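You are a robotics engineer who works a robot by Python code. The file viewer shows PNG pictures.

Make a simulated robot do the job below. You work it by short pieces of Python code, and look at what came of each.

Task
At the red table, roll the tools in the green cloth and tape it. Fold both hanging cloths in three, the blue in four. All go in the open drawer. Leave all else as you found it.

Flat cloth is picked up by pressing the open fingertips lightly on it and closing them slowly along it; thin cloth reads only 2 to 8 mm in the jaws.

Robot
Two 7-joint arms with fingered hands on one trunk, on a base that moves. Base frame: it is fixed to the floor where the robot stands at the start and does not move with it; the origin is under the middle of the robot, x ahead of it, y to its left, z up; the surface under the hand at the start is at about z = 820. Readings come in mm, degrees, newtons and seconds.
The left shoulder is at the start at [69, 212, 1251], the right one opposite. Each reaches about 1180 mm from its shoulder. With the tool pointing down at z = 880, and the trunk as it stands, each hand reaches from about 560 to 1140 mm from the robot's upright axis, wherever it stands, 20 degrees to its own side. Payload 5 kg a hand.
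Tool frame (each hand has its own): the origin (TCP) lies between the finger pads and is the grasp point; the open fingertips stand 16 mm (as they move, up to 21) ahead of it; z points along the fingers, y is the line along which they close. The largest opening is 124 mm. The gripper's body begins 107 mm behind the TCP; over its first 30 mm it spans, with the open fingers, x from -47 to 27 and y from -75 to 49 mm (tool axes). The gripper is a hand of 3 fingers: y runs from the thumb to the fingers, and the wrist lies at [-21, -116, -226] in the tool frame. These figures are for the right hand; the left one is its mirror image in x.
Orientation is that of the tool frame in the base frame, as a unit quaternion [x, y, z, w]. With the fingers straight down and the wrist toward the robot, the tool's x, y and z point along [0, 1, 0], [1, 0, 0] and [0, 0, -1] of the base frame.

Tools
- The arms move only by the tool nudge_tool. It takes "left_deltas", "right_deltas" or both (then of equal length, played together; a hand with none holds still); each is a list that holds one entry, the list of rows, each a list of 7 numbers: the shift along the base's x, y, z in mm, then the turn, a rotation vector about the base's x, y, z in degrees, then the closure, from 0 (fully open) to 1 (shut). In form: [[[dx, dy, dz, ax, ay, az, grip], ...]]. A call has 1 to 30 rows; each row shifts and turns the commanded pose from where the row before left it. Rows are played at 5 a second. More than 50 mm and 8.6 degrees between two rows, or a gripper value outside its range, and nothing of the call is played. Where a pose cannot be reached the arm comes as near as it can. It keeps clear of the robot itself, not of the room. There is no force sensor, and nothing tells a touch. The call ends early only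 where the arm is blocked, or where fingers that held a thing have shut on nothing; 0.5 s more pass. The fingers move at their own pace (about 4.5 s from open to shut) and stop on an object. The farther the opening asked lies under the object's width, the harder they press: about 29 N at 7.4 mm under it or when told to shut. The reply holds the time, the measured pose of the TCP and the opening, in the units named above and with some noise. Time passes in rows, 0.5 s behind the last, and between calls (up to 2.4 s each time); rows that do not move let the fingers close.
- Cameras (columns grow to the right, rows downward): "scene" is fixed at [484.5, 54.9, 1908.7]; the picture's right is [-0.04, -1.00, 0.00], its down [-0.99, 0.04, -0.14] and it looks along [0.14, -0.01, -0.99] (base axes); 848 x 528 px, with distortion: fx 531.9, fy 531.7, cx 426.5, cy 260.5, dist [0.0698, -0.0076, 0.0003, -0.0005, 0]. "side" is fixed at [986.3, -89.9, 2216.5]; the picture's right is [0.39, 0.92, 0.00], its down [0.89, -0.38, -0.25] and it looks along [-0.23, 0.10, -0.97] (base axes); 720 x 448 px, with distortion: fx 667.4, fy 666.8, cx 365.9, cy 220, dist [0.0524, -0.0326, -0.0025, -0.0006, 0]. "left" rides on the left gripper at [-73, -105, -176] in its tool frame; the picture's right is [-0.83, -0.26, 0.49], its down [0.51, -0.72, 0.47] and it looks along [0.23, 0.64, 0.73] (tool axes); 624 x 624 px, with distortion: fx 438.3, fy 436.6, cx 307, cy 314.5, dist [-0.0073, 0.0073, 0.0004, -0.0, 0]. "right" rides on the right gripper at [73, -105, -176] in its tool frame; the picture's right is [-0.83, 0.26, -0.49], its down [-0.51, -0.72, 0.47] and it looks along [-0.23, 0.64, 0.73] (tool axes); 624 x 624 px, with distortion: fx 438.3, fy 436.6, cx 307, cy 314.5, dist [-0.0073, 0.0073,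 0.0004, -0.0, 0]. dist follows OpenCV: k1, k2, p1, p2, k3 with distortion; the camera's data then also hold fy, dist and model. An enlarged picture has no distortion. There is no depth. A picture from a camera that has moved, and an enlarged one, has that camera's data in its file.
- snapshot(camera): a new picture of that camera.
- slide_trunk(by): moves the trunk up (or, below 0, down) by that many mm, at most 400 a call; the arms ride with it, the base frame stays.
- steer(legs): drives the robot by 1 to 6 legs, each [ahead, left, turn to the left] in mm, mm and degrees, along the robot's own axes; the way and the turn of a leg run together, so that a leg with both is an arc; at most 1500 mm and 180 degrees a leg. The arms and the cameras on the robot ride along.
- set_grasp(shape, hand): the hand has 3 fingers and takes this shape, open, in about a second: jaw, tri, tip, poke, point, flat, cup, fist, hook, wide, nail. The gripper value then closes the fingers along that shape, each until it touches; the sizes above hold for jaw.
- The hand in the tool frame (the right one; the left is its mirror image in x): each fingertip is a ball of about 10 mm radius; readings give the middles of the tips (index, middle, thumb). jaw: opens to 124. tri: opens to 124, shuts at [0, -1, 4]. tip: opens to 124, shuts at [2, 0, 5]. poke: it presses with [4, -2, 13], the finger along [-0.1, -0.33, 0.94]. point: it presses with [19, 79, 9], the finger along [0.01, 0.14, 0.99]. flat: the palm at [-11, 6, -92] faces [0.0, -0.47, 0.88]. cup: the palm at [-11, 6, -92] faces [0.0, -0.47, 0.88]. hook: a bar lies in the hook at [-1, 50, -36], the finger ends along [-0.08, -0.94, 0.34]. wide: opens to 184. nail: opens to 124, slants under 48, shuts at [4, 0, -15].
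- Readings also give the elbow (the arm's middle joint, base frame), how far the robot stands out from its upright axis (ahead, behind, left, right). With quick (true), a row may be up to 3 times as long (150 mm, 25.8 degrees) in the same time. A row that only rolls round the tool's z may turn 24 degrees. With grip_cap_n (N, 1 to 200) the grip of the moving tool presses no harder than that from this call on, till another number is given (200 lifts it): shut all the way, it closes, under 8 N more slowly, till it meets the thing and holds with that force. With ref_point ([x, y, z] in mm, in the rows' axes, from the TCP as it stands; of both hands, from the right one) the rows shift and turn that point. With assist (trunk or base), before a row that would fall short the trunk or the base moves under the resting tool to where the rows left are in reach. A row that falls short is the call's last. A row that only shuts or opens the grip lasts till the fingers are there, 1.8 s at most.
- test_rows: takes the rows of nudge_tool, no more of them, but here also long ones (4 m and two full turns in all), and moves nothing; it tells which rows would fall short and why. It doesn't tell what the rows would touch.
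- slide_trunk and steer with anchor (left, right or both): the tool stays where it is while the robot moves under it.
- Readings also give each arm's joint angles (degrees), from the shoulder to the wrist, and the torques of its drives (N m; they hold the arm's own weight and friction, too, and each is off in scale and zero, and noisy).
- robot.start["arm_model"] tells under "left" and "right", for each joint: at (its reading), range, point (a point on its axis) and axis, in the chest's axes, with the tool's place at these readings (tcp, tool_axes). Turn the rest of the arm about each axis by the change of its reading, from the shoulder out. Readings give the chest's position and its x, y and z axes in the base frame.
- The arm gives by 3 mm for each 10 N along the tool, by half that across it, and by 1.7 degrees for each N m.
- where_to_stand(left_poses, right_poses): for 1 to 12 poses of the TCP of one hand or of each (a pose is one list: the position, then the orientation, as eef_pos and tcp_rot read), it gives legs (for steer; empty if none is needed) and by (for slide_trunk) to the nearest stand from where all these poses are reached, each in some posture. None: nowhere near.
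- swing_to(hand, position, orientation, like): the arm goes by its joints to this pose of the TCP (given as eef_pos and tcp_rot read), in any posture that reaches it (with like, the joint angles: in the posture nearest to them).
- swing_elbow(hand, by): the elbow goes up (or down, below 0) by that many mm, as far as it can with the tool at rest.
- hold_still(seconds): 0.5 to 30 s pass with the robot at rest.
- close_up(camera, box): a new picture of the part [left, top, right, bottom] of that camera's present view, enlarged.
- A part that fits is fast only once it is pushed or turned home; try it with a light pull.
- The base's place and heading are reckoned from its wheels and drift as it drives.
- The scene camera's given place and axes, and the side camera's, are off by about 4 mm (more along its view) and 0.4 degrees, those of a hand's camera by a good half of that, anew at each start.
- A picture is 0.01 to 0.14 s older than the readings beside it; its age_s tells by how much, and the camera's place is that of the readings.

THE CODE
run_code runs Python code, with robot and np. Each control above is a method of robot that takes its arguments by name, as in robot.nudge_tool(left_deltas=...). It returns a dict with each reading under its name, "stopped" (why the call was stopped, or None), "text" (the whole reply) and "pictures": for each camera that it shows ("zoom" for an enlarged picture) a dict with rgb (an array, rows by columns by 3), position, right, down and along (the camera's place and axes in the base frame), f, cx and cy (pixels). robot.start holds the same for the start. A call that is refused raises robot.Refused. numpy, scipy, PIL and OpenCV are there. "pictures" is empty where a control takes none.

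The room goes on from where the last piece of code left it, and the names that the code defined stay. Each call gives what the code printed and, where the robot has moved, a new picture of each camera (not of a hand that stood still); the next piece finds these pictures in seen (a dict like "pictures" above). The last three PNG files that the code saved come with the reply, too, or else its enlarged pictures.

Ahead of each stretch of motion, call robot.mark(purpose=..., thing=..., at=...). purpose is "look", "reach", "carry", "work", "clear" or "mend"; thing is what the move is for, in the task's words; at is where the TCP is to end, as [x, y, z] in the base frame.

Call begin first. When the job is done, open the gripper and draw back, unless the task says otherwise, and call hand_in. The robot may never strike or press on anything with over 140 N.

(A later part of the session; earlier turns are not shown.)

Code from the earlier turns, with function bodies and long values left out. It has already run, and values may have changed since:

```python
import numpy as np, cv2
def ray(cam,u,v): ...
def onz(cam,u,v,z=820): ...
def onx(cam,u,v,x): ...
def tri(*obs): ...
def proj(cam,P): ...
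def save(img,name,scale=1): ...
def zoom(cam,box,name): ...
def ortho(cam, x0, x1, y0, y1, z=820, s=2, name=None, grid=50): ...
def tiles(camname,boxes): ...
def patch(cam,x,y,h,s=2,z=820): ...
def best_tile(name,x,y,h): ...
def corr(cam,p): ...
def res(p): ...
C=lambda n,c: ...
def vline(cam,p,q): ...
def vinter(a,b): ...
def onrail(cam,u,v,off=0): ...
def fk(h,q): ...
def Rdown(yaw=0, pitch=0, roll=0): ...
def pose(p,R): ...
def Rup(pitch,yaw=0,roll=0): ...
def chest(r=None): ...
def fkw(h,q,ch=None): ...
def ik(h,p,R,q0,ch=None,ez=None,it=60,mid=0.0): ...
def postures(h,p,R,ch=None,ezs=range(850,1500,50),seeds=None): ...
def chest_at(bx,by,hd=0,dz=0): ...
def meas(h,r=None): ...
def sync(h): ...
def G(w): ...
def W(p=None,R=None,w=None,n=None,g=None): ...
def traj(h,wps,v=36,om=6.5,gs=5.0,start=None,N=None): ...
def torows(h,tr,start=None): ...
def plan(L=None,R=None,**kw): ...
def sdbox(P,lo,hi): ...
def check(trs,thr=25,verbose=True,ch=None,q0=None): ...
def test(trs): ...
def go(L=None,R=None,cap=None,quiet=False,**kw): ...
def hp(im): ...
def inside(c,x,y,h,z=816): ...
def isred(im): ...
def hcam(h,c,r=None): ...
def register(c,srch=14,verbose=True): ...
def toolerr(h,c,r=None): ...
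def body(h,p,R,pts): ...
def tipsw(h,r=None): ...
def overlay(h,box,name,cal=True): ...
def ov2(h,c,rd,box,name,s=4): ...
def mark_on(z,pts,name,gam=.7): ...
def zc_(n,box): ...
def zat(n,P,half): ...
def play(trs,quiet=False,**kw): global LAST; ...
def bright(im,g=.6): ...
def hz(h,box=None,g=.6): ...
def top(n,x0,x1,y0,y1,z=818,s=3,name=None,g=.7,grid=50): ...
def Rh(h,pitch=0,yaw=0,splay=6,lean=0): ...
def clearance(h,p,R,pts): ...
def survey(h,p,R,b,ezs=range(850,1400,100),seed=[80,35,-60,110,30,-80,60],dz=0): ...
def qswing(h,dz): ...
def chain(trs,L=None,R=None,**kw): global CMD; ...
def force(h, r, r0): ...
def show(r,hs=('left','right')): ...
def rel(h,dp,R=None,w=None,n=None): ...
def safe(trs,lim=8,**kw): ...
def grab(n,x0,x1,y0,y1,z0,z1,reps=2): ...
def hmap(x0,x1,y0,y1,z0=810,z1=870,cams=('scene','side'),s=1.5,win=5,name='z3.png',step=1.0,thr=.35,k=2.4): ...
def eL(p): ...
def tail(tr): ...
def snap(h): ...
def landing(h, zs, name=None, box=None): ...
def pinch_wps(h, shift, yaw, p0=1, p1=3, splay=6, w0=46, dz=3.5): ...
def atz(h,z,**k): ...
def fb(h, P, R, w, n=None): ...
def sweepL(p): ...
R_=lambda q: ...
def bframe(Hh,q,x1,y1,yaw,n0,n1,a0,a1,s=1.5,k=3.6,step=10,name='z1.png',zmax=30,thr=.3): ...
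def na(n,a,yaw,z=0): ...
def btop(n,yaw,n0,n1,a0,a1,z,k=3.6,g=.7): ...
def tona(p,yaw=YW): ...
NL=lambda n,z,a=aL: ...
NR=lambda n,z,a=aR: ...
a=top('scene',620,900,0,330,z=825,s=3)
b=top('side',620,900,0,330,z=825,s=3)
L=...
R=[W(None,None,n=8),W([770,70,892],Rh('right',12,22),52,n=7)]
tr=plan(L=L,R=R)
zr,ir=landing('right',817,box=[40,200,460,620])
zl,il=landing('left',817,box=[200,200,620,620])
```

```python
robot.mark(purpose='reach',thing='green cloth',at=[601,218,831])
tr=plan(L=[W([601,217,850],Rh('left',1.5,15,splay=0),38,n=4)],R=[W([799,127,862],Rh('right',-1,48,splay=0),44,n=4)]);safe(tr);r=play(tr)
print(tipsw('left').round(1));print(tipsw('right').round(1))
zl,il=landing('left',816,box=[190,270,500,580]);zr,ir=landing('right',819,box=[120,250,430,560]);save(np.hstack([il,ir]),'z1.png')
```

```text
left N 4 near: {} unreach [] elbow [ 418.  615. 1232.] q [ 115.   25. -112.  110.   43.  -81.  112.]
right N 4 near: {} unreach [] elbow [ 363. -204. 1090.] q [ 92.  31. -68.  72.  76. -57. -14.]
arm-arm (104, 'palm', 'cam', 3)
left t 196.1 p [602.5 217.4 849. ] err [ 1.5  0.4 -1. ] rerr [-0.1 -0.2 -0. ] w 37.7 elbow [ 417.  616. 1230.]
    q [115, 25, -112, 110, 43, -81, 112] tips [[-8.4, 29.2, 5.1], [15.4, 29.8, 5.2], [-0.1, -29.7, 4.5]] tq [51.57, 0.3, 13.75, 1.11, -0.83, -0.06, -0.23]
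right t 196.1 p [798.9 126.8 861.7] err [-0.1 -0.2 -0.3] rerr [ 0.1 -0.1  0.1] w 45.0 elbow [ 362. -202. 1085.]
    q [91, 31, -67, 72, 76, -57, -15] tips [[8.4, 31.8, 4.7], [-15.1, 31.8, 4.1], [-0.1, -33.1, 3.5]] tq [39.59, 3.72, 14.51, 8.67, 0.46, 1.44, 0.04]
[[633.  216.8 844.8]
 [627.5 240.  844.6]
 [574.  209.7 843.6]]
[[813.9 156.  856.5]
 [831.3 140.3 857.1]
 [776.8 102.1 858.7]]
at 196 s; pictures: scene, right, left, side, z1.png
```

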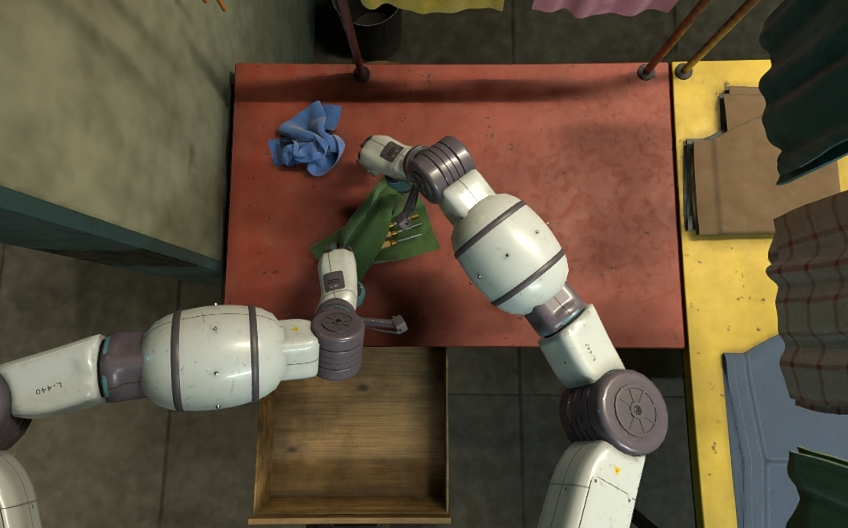

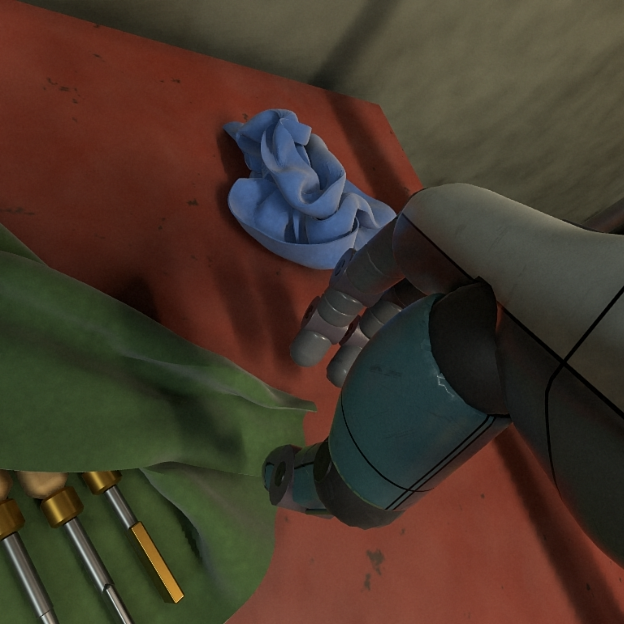

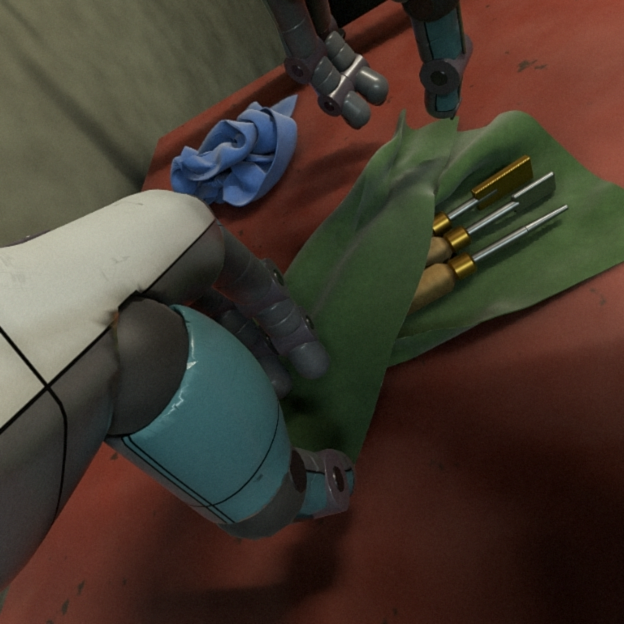

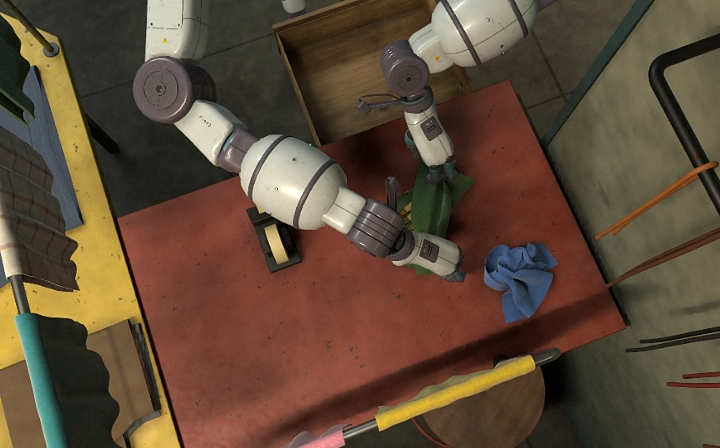

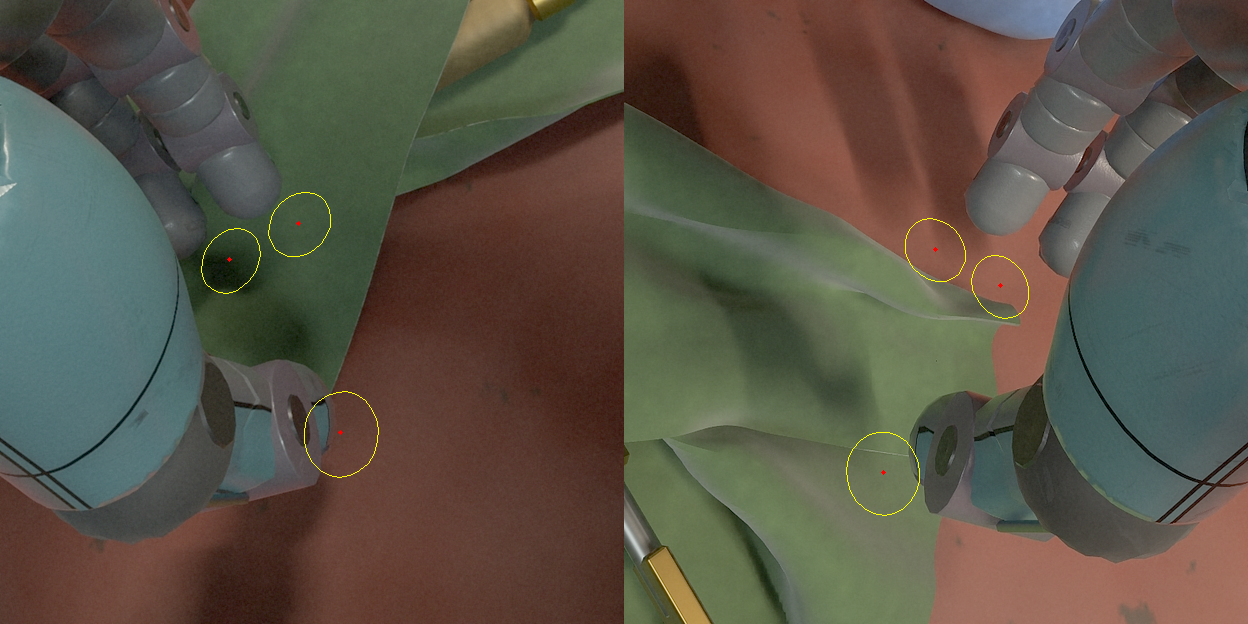

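```python
print(onz(zl,333,388,816).round(1),onz(zl,395,197,818).round(1))
uL=na(1,0,15);uR=na(1,0,48)
cl=np.array([604,223,829.5]);cr=np.r_[(np.array([799,127,0])+uR*5)[:2],832.]
tr=plan(L=[W(cl+[0,0,9],Rh('left',2.5,15,splay=0),38,n=2),W(cl,None,n=2)],R=[W(cr+[0,0,12],Rh('right',-1.5,48,splay=0),44,n=2),W(cr,None,n=2)]);safe(tr);r=play(tr)
print(tipsw('left').round(1));print(tipsw('right').round(1))
zl,il=hz('left',[190,270,470,550]);zr,ir=hz('right',[150,270,430,550]);save(np.hstack([il,ir]),'z1.png')
```

```text
[585.  210.5 816. ] [631.9 186.6 818. ]
left N 4 near: {} unreach [] elbow [ 416.  616. 1219.] q [ 114.   25. -113.  109.   40.  -80.  112.]
right N 4 near: {} unreach [] elbow [ 363. -190. 1074.] q [ 90.  30. -67.  69.  75. -56. -16.]
arm-arm (103, 'palm', 'cam', 3)
left t 197.3 p [605.  222.7 831.6] err [ 1.  -0.3  2.1] rerr [-0.2 -0.1 -0.1] w 38.0 elbow [ 416.  616. 1222.]
    q [114, 25, -113, 109, 40, -80, 112] tips [[-8.4, 29.2, 5.1], [15.4, 29.8, 5.2], [-0.1, -29.7, 4.5]] tq [46.52, 0.0, 11.38, 0.99, -0.18, 0.11, -0.36]
right t 197.3 p [802.3 131.  833.5] err [-0.   0.3  1.5] rerr [ 0.3 -0.1  0.2] w 45.0 elbow [ 363. -189. 1074.]
    q [90, 30, -67, 69, 75, -56, -16] tips [[8.2, 31.1, 4.5], [-15.1, 31.8, 4.1], [-0.1, -33.1, 3.5]] tq [36.4, 5.1, 12.31, 8.25, 0.58, 0.6, 0.1]
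[[635.6 222.2 827.8]
 [630.  245.3 827.6]
 [576.6 215.  825.8]]
[[816.9 159.6 828.3]
 [834.7 144.6 828.7]
 [780.2 106.2 830.7]]
at 197 s; pictures: scene, right, left, side, z1.png
```

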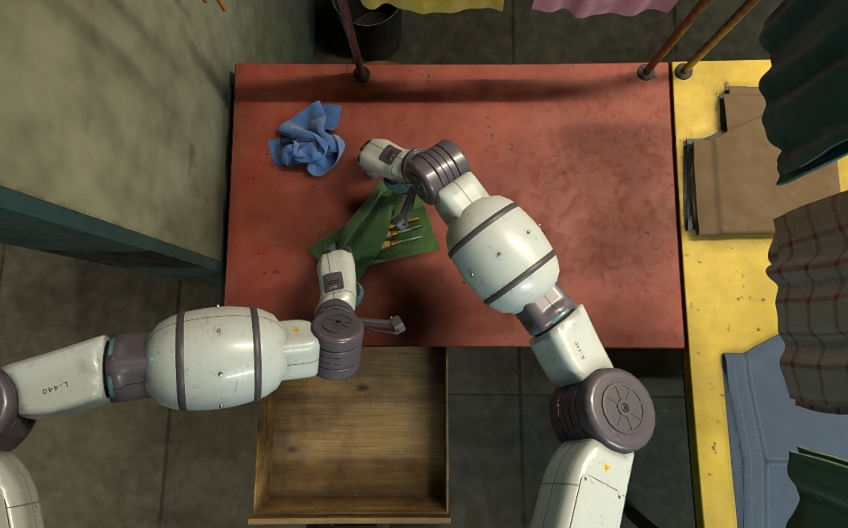

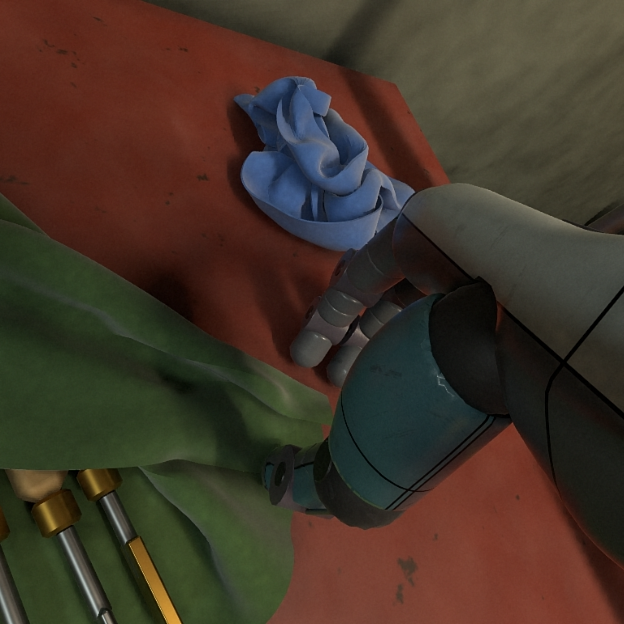

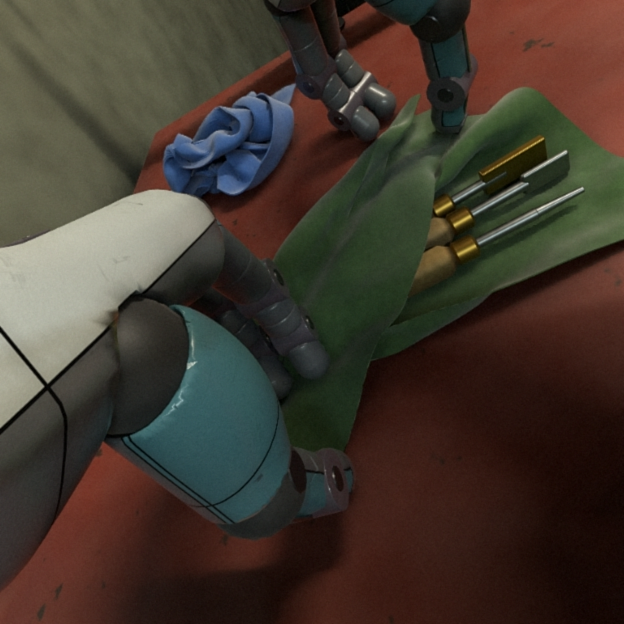

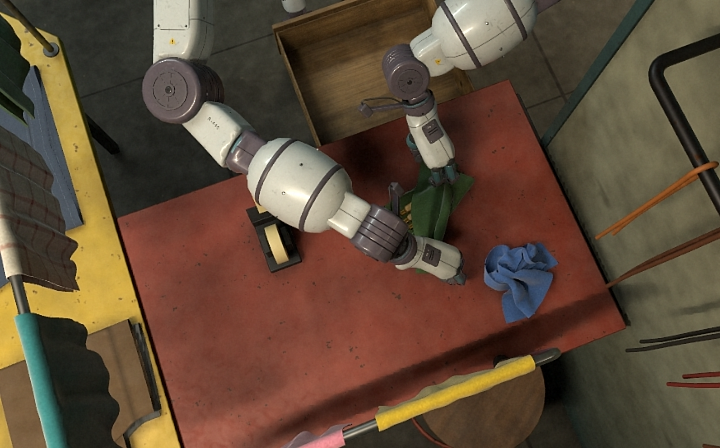

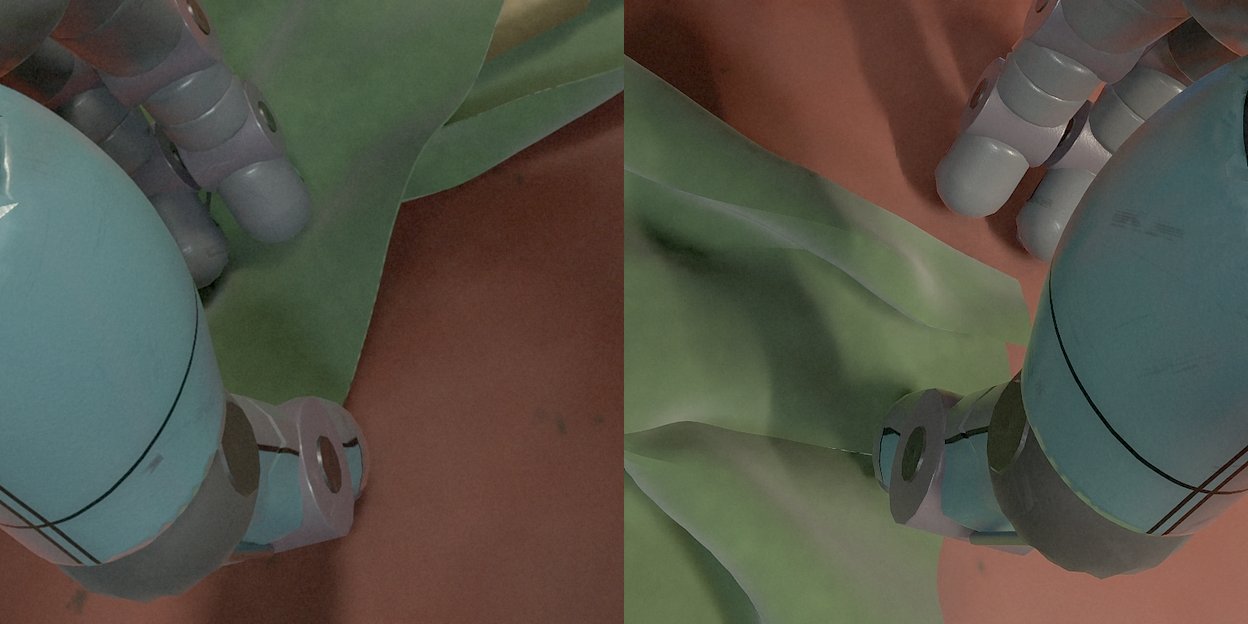

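```python
L=[W(cl+uL*6+[0,0,-1],Rh('left',3,15,splay=0),18,n=6),W(cl+uL*10+[0,0,-3],Rh('left',4,15,splay=0),0,n=6),W(None,None,n=2),W(cl+uL*14+[0,0,32],Rh('left',8,12,splay=0),n=4)]
R=[W(cr+uR*3+[0,0,-1],Rh('right',0,48,splay=0),18,n=6),W(cr+uR*5+[0,0,-3],Rh('right',1,48,splay=0),0,n=6),W(None,None,n=2),W(cr+[0,-10,32],Rh('right',6,42,splay=0),n=4)]
tr=plan(L=L,R=R);safe(tr);r=play(tr)
zl,il=hz('left',[190,240,560,610]);zr,ir=hz('right',[60,240,430,610]);save(np.hstack([il,ir]),'z1.png')
```

```text
left N 18 near: {} unreach [] elbow [ 414.  622. 1240.] q [ 116.   26. -114.  111.   36.  -81.  112.]
right N 18 near: {} unreach [] elbow [ 339. -225. 1072.] q [ 88.  34. -65.  77.  71. -50.  -7.]
arm-arm (99, 'palm', 'cam', 16)
left t 201.4 p [618.5 226.4 860.4] err [ 1.  -0.2 -1.1] rerr [ 0.1  0.  -0. ] w 3.6 elbow [ 415.  622. 1239.]
    q [116, 26, -114, 111, 36, -81, 112] tips [[-7.8, 9.7, 4.0], [15.3, 6.6, 3.0], [1.0, -6.1, 0.9]] tq [50.96, -0.64, 13.38, 0.77, -0.79, -0.17, -0.3]
right t 201.4 p [802.3 120.1 863.6] err [-0.  -0.6 -0.4] rerr [-0.  -0.1  0. ] w 0.3 elbow [ 340. -228. 1074.]
    q [88, 35, -66, 77, 71, -49, -7] tips [[2.7, 11.8, 5.0], [-16.4, 3.7, 2.4], [-3.1, -3.8, 1.2]] tq [38.79, 5.89, 14.78, 9.03, 0.54, 1.58, 0.13]
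at 201 s; pictures: scene, right, left, side, z1.png
```

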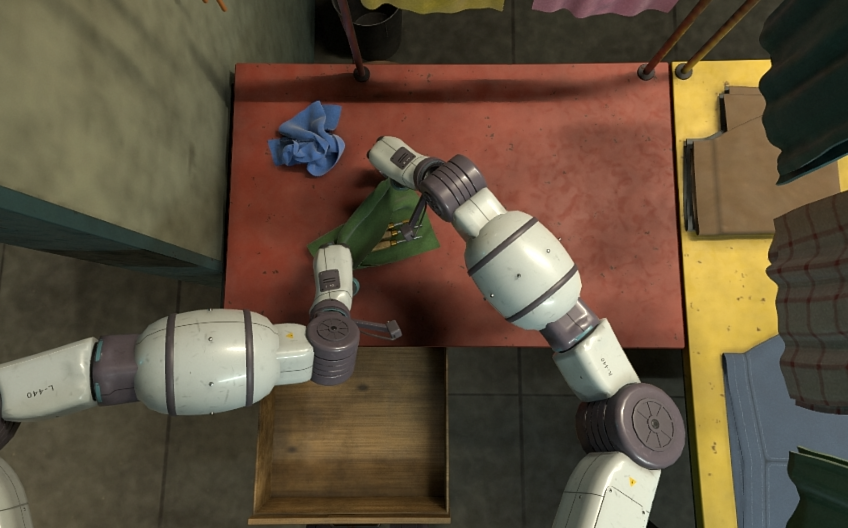

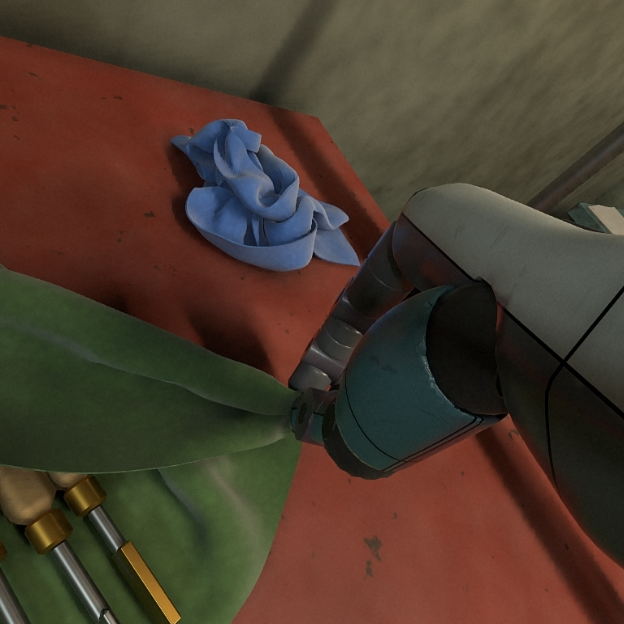

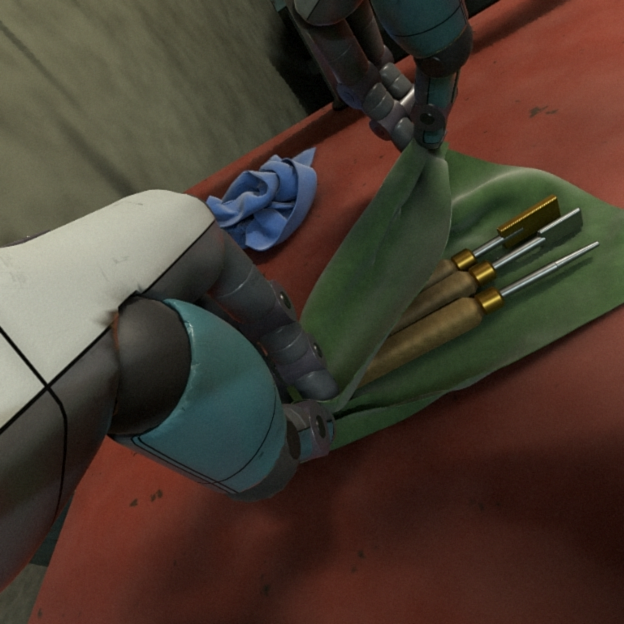

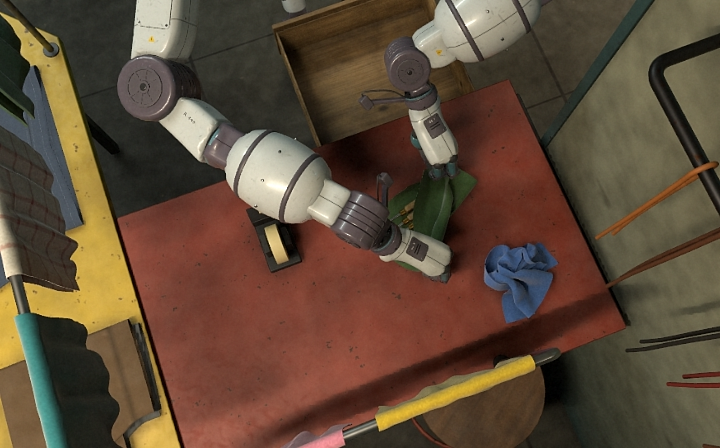

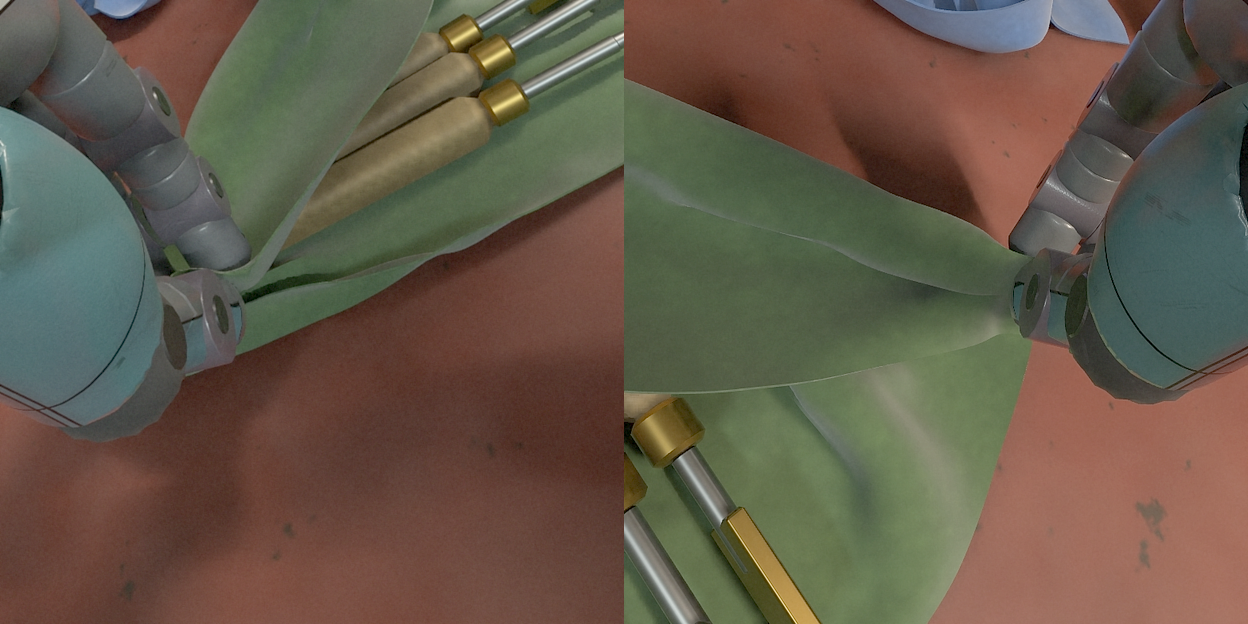

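```python
robot.mark(purpose='work',thing='green cloth',at=[895,205,845])
L=[W([670,245,905],Rh('left',10,6,splay=2),n=3),W([770,240,915],Rh('left',12,-4,splay=4),n=4),W([855,215,885],Rh('left',12,-12),n=4),W([892,205,850],Rh('left',10,-14),n=3)]
R=[W([808,88,888],Rh('right',8,30,splay=2),n=3),W([815,35,892],Rh('right',10,12,splay=4),n=4),W([828,-5,870],Rh('right',10,-4),n=4),W([838,-14,846],Rh('right',10,-10),n=3)]
tr=plan(L=L,R=R);safe(tr)
print([int(np.linalg.norm(a[0]+[2,-9,0]-b[0])) for a,b in zip(tr['left'],tr['right'])])
r=play(tr)
zl,il=hz('left',[200,200,620,620]);zr,ir=hz('right',[0,200,420,620]);save(np.hstack([il,ir]),'z1.png')
save(np.vstack([top(n,590,930,-70,320,z=822,s=2.2) for n in('scene','side')]),'z2.png')
```

```text
left N 14 near: {'wall': (10, 'fore', 9)} unreach [] elbow [ 442.  530. 1234.] q [ 116.   14. -119.   62.   61.  -27.   56.]
right N 14 near: {} unreach [] elbow [ 308. -255. 1050.] q [ 83.  38. -62.  82.  29. -58.  49.]
arm-arm (72, 'cam', 'cam', 13)
[204, 203, 201, 198, 196, 198, 201, 205, 209, 211, 213, 215, 216, 217]
left t 204.6 p [892.8 204.2 849.7] err [ 0.8 -0.8 -0.3] rerr [-0.3  0.1 -0.1] w 3.9 elbow [ 442.  530. 1232.]
    q [116, 14, -119, 62, 62, -27, 56] tips [[-7.8, 9.7, 4.0], [15.3, 6.6, 3.0], [1.0, -6.1, 0.9]] tq [65.05, 0.72, 11.91, -5.26, 0.02, 0.66, -0.33]
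right t 204.6 p [838.6 -14.9 845.5] err [ 0.6 -0.9 -0.5] rerr [ 0.3  0.2 -0.2] w 0.0 elbow [ 308. -253. 1046.]
    q [82, 38, -60, 81, 30, -58, 49] tips [[7.8, 10.1, 5.5], [-15.4, 3.7, 1.5], [-1.7, -0.2, 0.7]] tq [36.14, 8.56, 13.46, 9.1, -0.66, 1.24, 0.14]
at 205 s; pictures: scene, right, left, side, z1.png, z2.png
```

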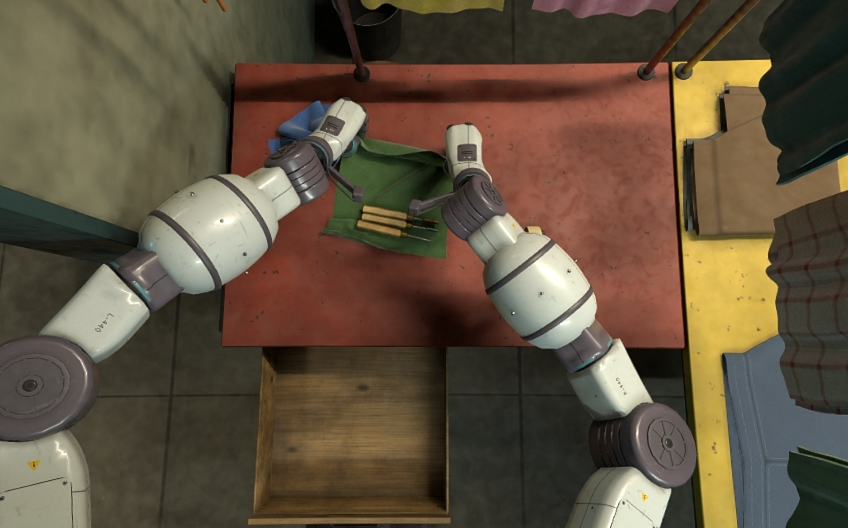

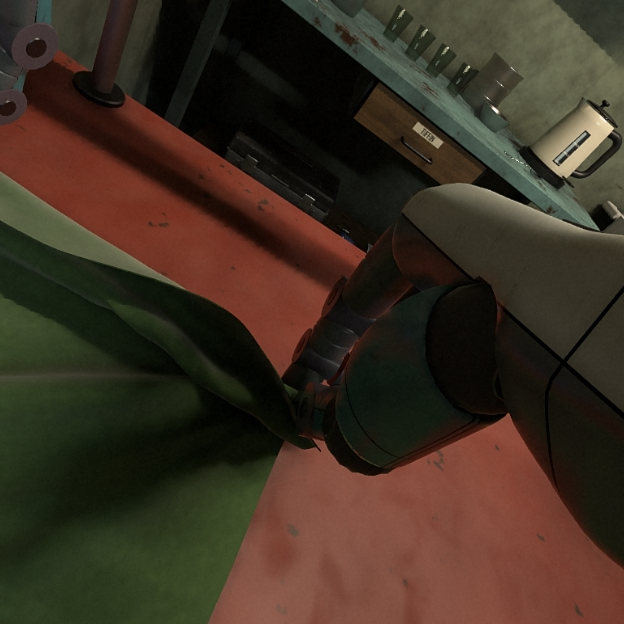

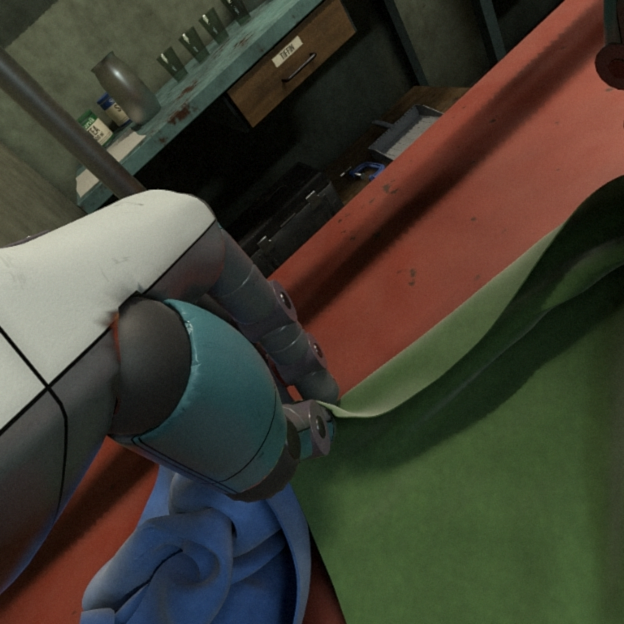

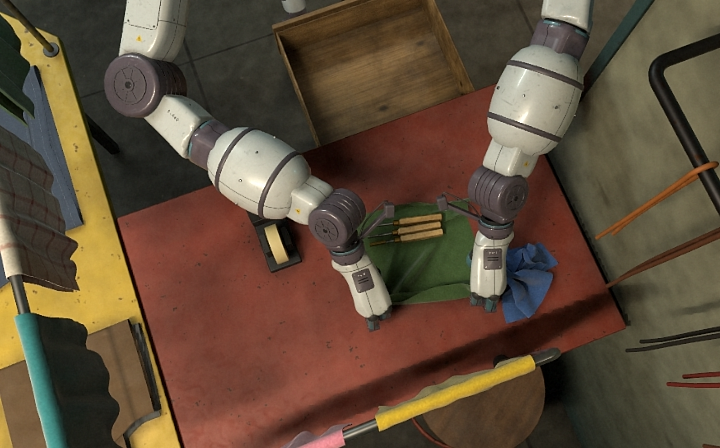

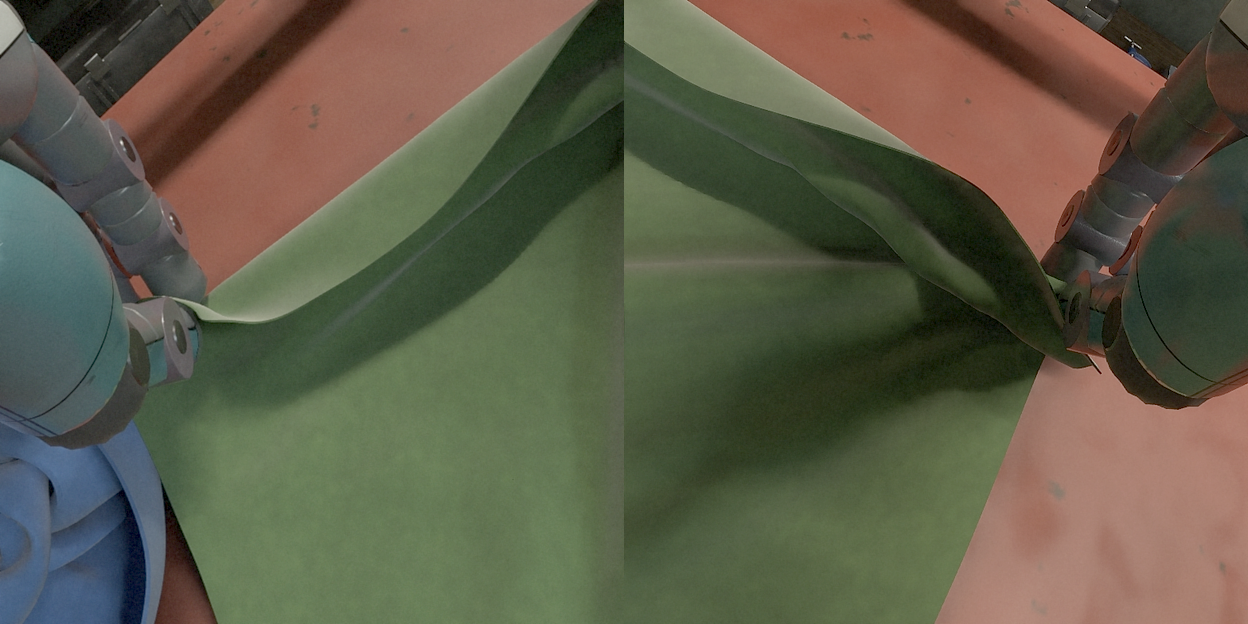

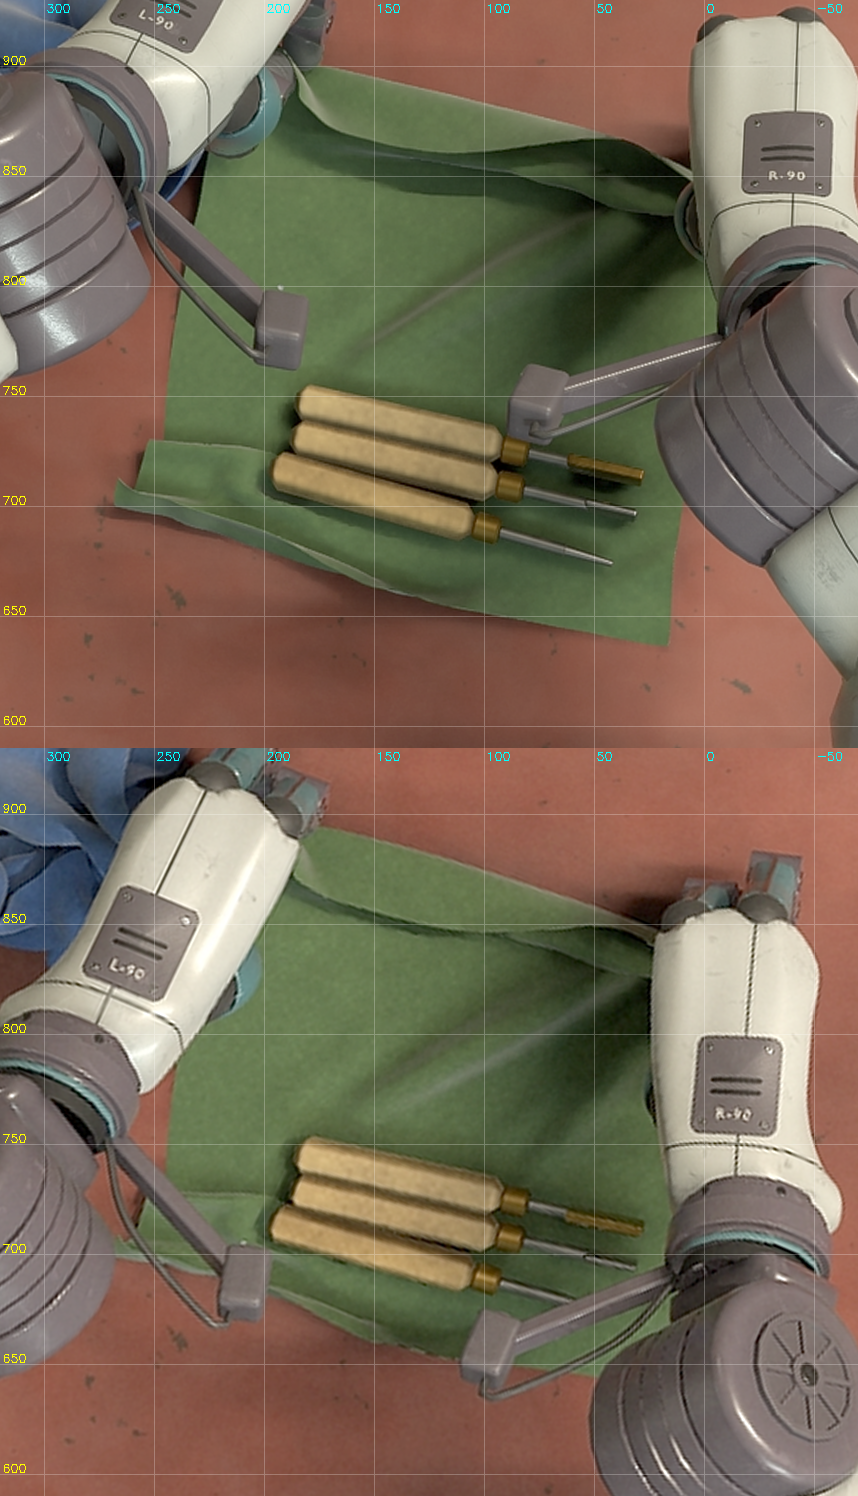

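```python
robot.mark(purpose='clear',thing='green cloth',at=[925,195,870])
L=[W([896,203,838],Rh('left',4,-14),n=2),W(None,None,24,n=4),W([925,196,838],None,30,n=3),W([925,200,880],Rh('left',8,-12),38,n=3)]
R=[W([842,-18,840],Rh('right',4,-10),n=2),W(None,None,24,n=4),W([890,-28,841],None,30,n=3),W([890,-25,885],Rh('right',8,-10),38,n=3)]
tr=plan(L=L,R=R)
tr2=chain(tr,L=[W([800,235,905],Rh('left',10,-10),44,n=4),W([690,250,885],Rh('left',10,-12),48,n=4)],R=[W([780,0,905],Rh('right',12,-10),44,n=4),W([655,22,885],Rh('right',14,-12),46,n=4)])
check(tr2)
```

```text
left N 20 near: {'wall': (11, 'fore', 15)} unreach [] elbow [ 391.  669. 1300.] q [ 126.   32. -123.  105.   34.  -45.   89.]
right N 20 near: {} unreach [] elbow [ 224. -331. 1043.] q [ 74.  51. -61. 116.  18. -75.  67.]
arm-arm (68, 'cam', 'cam', 19)
at 205 s; pictures: none, as the robot has not moved
```

```python
L=[W([896,203,838],Rh('left',4,-14),n=2),W(None,None,24,n=4),W([925,196,838],None,30,n=3),W([915,192,878],Rh('left',8,-8),38,n=3)]
tr=plan(L=L,R=R)
tr2=chain(tr,L=[W([790,200,900],Rh('left',12,0),44,n=4),W([680,245,885],Rh('left',12,-6),48,n=4)],R=[W([780,-15,905],Rh('right',14,-10),44,n=4),W([655,22,885],Rh('right',16,-12),46,n=4)])
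safe(tr2);robot.mark(purpose='clear',thing='green cloth',at=[915,192,878]);r=play({h:t[:12] for h,t in tr2.items()},quiet=True)
robot.mark(purpose='reach',thing='green cloth',at=[680,245,885]);r=play({h:t[12:] for h,t in tr2.items()})
zl,il=landing('left',817,box=[200,200,620,620]);zr,ir=landing('right',818,box=[0,200,420,620]);save(np.hstack([il,ir]),'z1.png')
save(np.vstack([top(n,600,960,-70,320,z=822,s=2.2) for n in('scene','side')]),'z2.png')
```

```text
left N 20 near: {} unreach [] elbow [ 400.  646. 1320.] q [ 128.   29. -127.  108.   30.  -51.  101.]
right N 20 near: {} unreach [] elbow [ 220. -332. 1039.] q [ 73.  51. -61. 117.  15. -75.  68.]
arm-arm (26, 'cam', 'cam', 15)
right t 212.3 p [655.8  21.4 884.9] err [ 0.8 -0.6 -0.1] rerr [0.2 0.  0.1] w 44.2 elbow [ 219. -332. 1041.]
    q [73, 51, -61, 117, 15, -74, 68] tips [[8.4, 33.0, 4.6], [-15.9, 33.2, 4.3], [-0.2, -34.1, 4.2]] tq [27.54, 13.87, 14.39, 9.23, -1.58, 0.94, 0.28]
left t 212.3 p [680.3 243.9 884.5] err [ 0.3 -1.1 -0.5] rerr [-0.2 -0.  -0.1] w 48.1 elbow [ 393.  667. 1280.]
    q [122, 32, -119, 108, 30, -54, 94] tips [[-8.5, 33.2, 5.6], [15.4, 33.6, 4.7], [-0.1, -35.2, 3.3]] tq [52.89, -0.75, 13.11, -1.21, -0.65, 0.11, -0.3]
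at 212 s; pictures: scene, right, left, side, z1.png, z2.png
```

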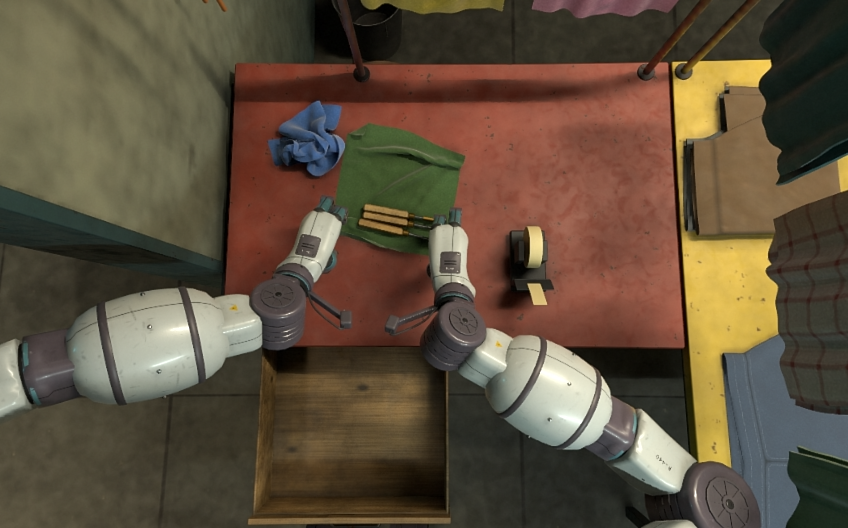

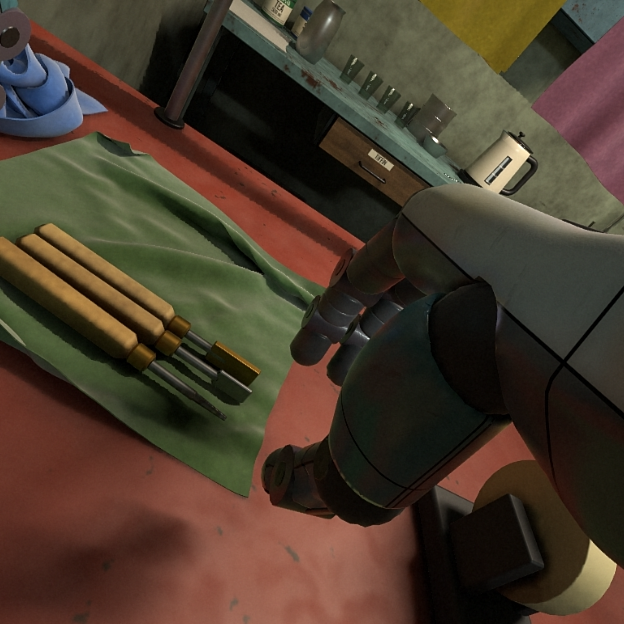

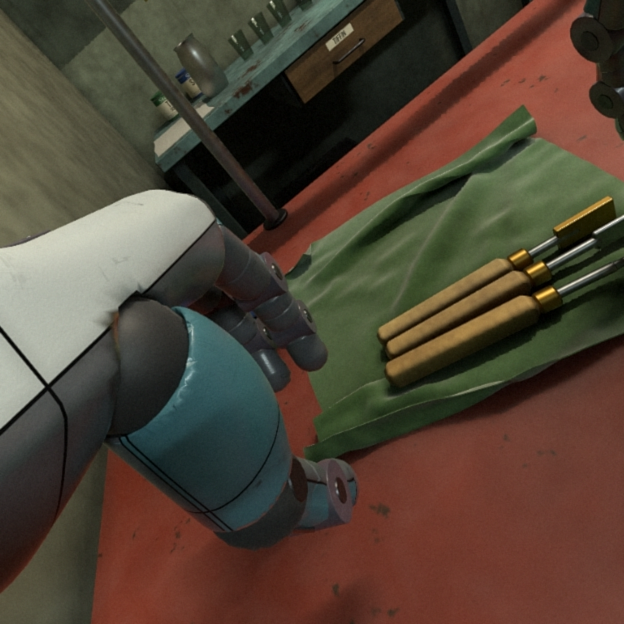

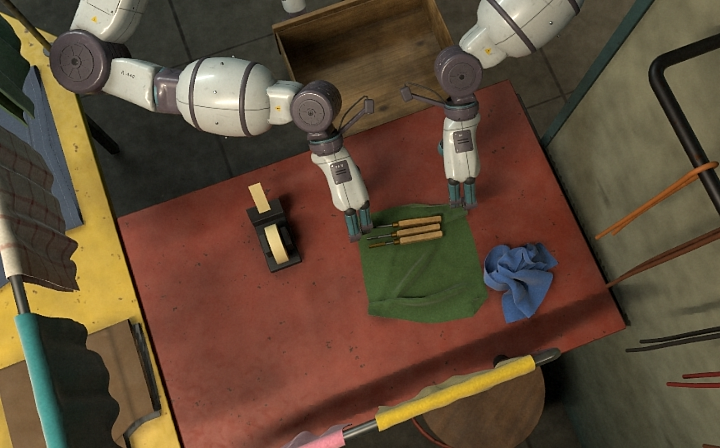

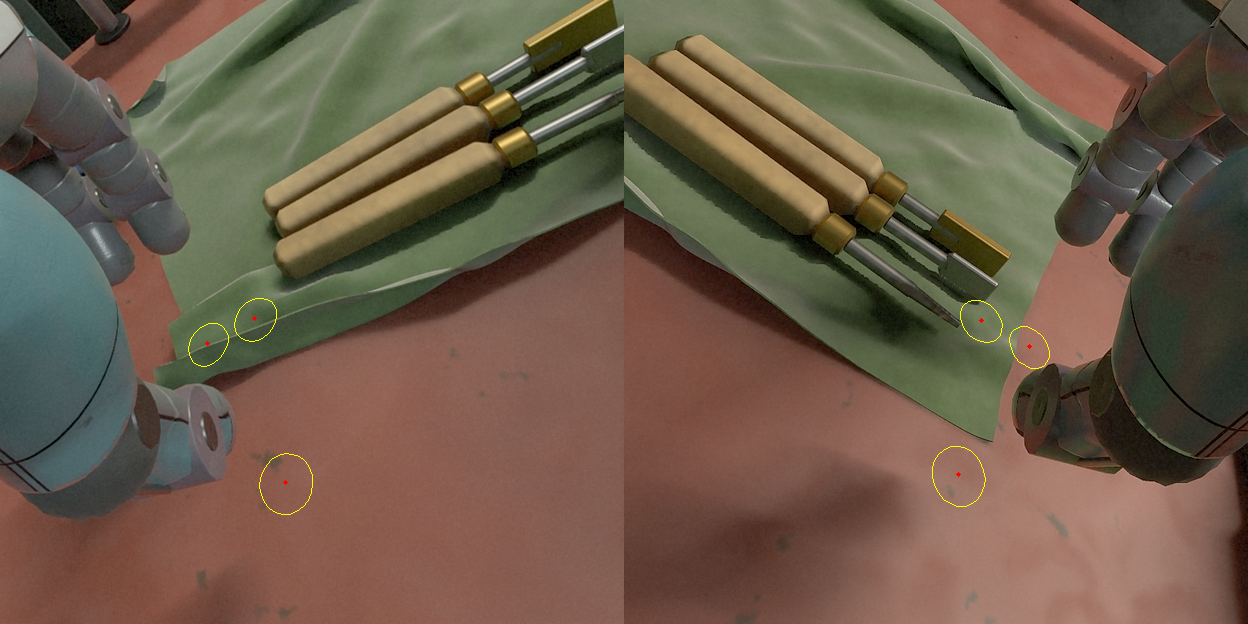

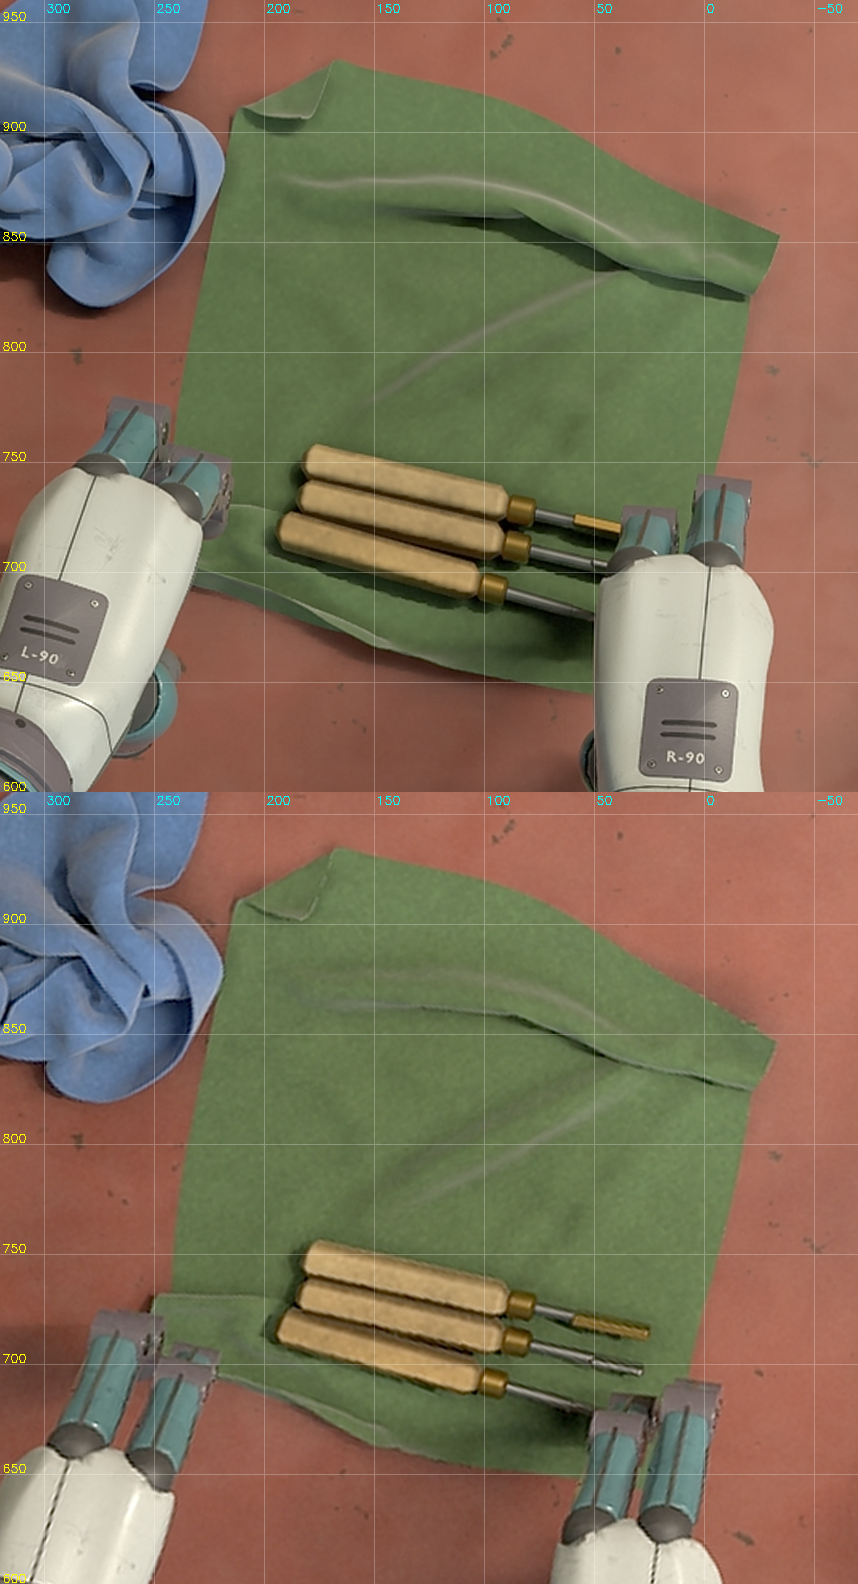

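```python
robot.mark(purpose='reach',thing='tools',at=[718,139,833])
tr=plan(L=[W([700,190,880],Rh('left',5,-12,splay=3),62,n=3),W([718,139,862],Rh('left',0.5,-12,splay=0),72,n=4)],R=[W([640,-15,890],Rh('right',24,-10),46,n=3),W(None,None,n=4)]);safe(tr);r=play(tr)
print(tipsw('left').round(1))
zl,il=landing('left',826,box=[190,240,540,590]);save(il,'z1.png')
```

```text
left N 7 near: {} unreach [] elbow [ 439.  544. 1282.] q [ 122.   16. -119.   89.   54.  -50.   83.]
right N 7 near: {'sidecloth': (14, 'fore', 2)} unreach [] elbow [ 175. -367. 1053.] q [ 68.  57. -60. 121.   6. -67.  72.]
arm-arm (50, 'cam', 'palm', 6)
left t 214.8 p [718.8 138.2 860.4] err [ 0.8 -0.8 -1.6] rerr [-0.1  0.   0.1] w 69.9 elbow [ 439.  544. 1280.]
    q [122, 16, -118, 89, 54, -50, 82] tips [[-7.8, 46.3, 4.4], [16.2, 44.3, 4.4], [-0.2, -47.3, 2.9]] tq [58.62, -0.34, 13.49, -3.66, -0.46, 0.38, -0.31]
right t 214.8 p [640.1 -16.2 888.9] err [ 0.1 -1.2 -1.1] rerr [ 0.2  0.2 -0.2] w 44.2 elbow [ 175. -368. 1055.]
    q [69, 58, -61, 121, 6, -67, 72] tips [[8.4, 33.0, 4.6], [-15.9, 33.2, 4.3], [-0.2, -34.1, 4.2]] tq [23.96, 18.38, 13.55, 10.04, -1.48, 0.66, 0.19]
[[762.5 121.  856.4]
 [765.5 144.9 856.4]
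 [672.5 147.8 857.1]]
at 215 s; pictures: scene, right, left, side, z1.png
```

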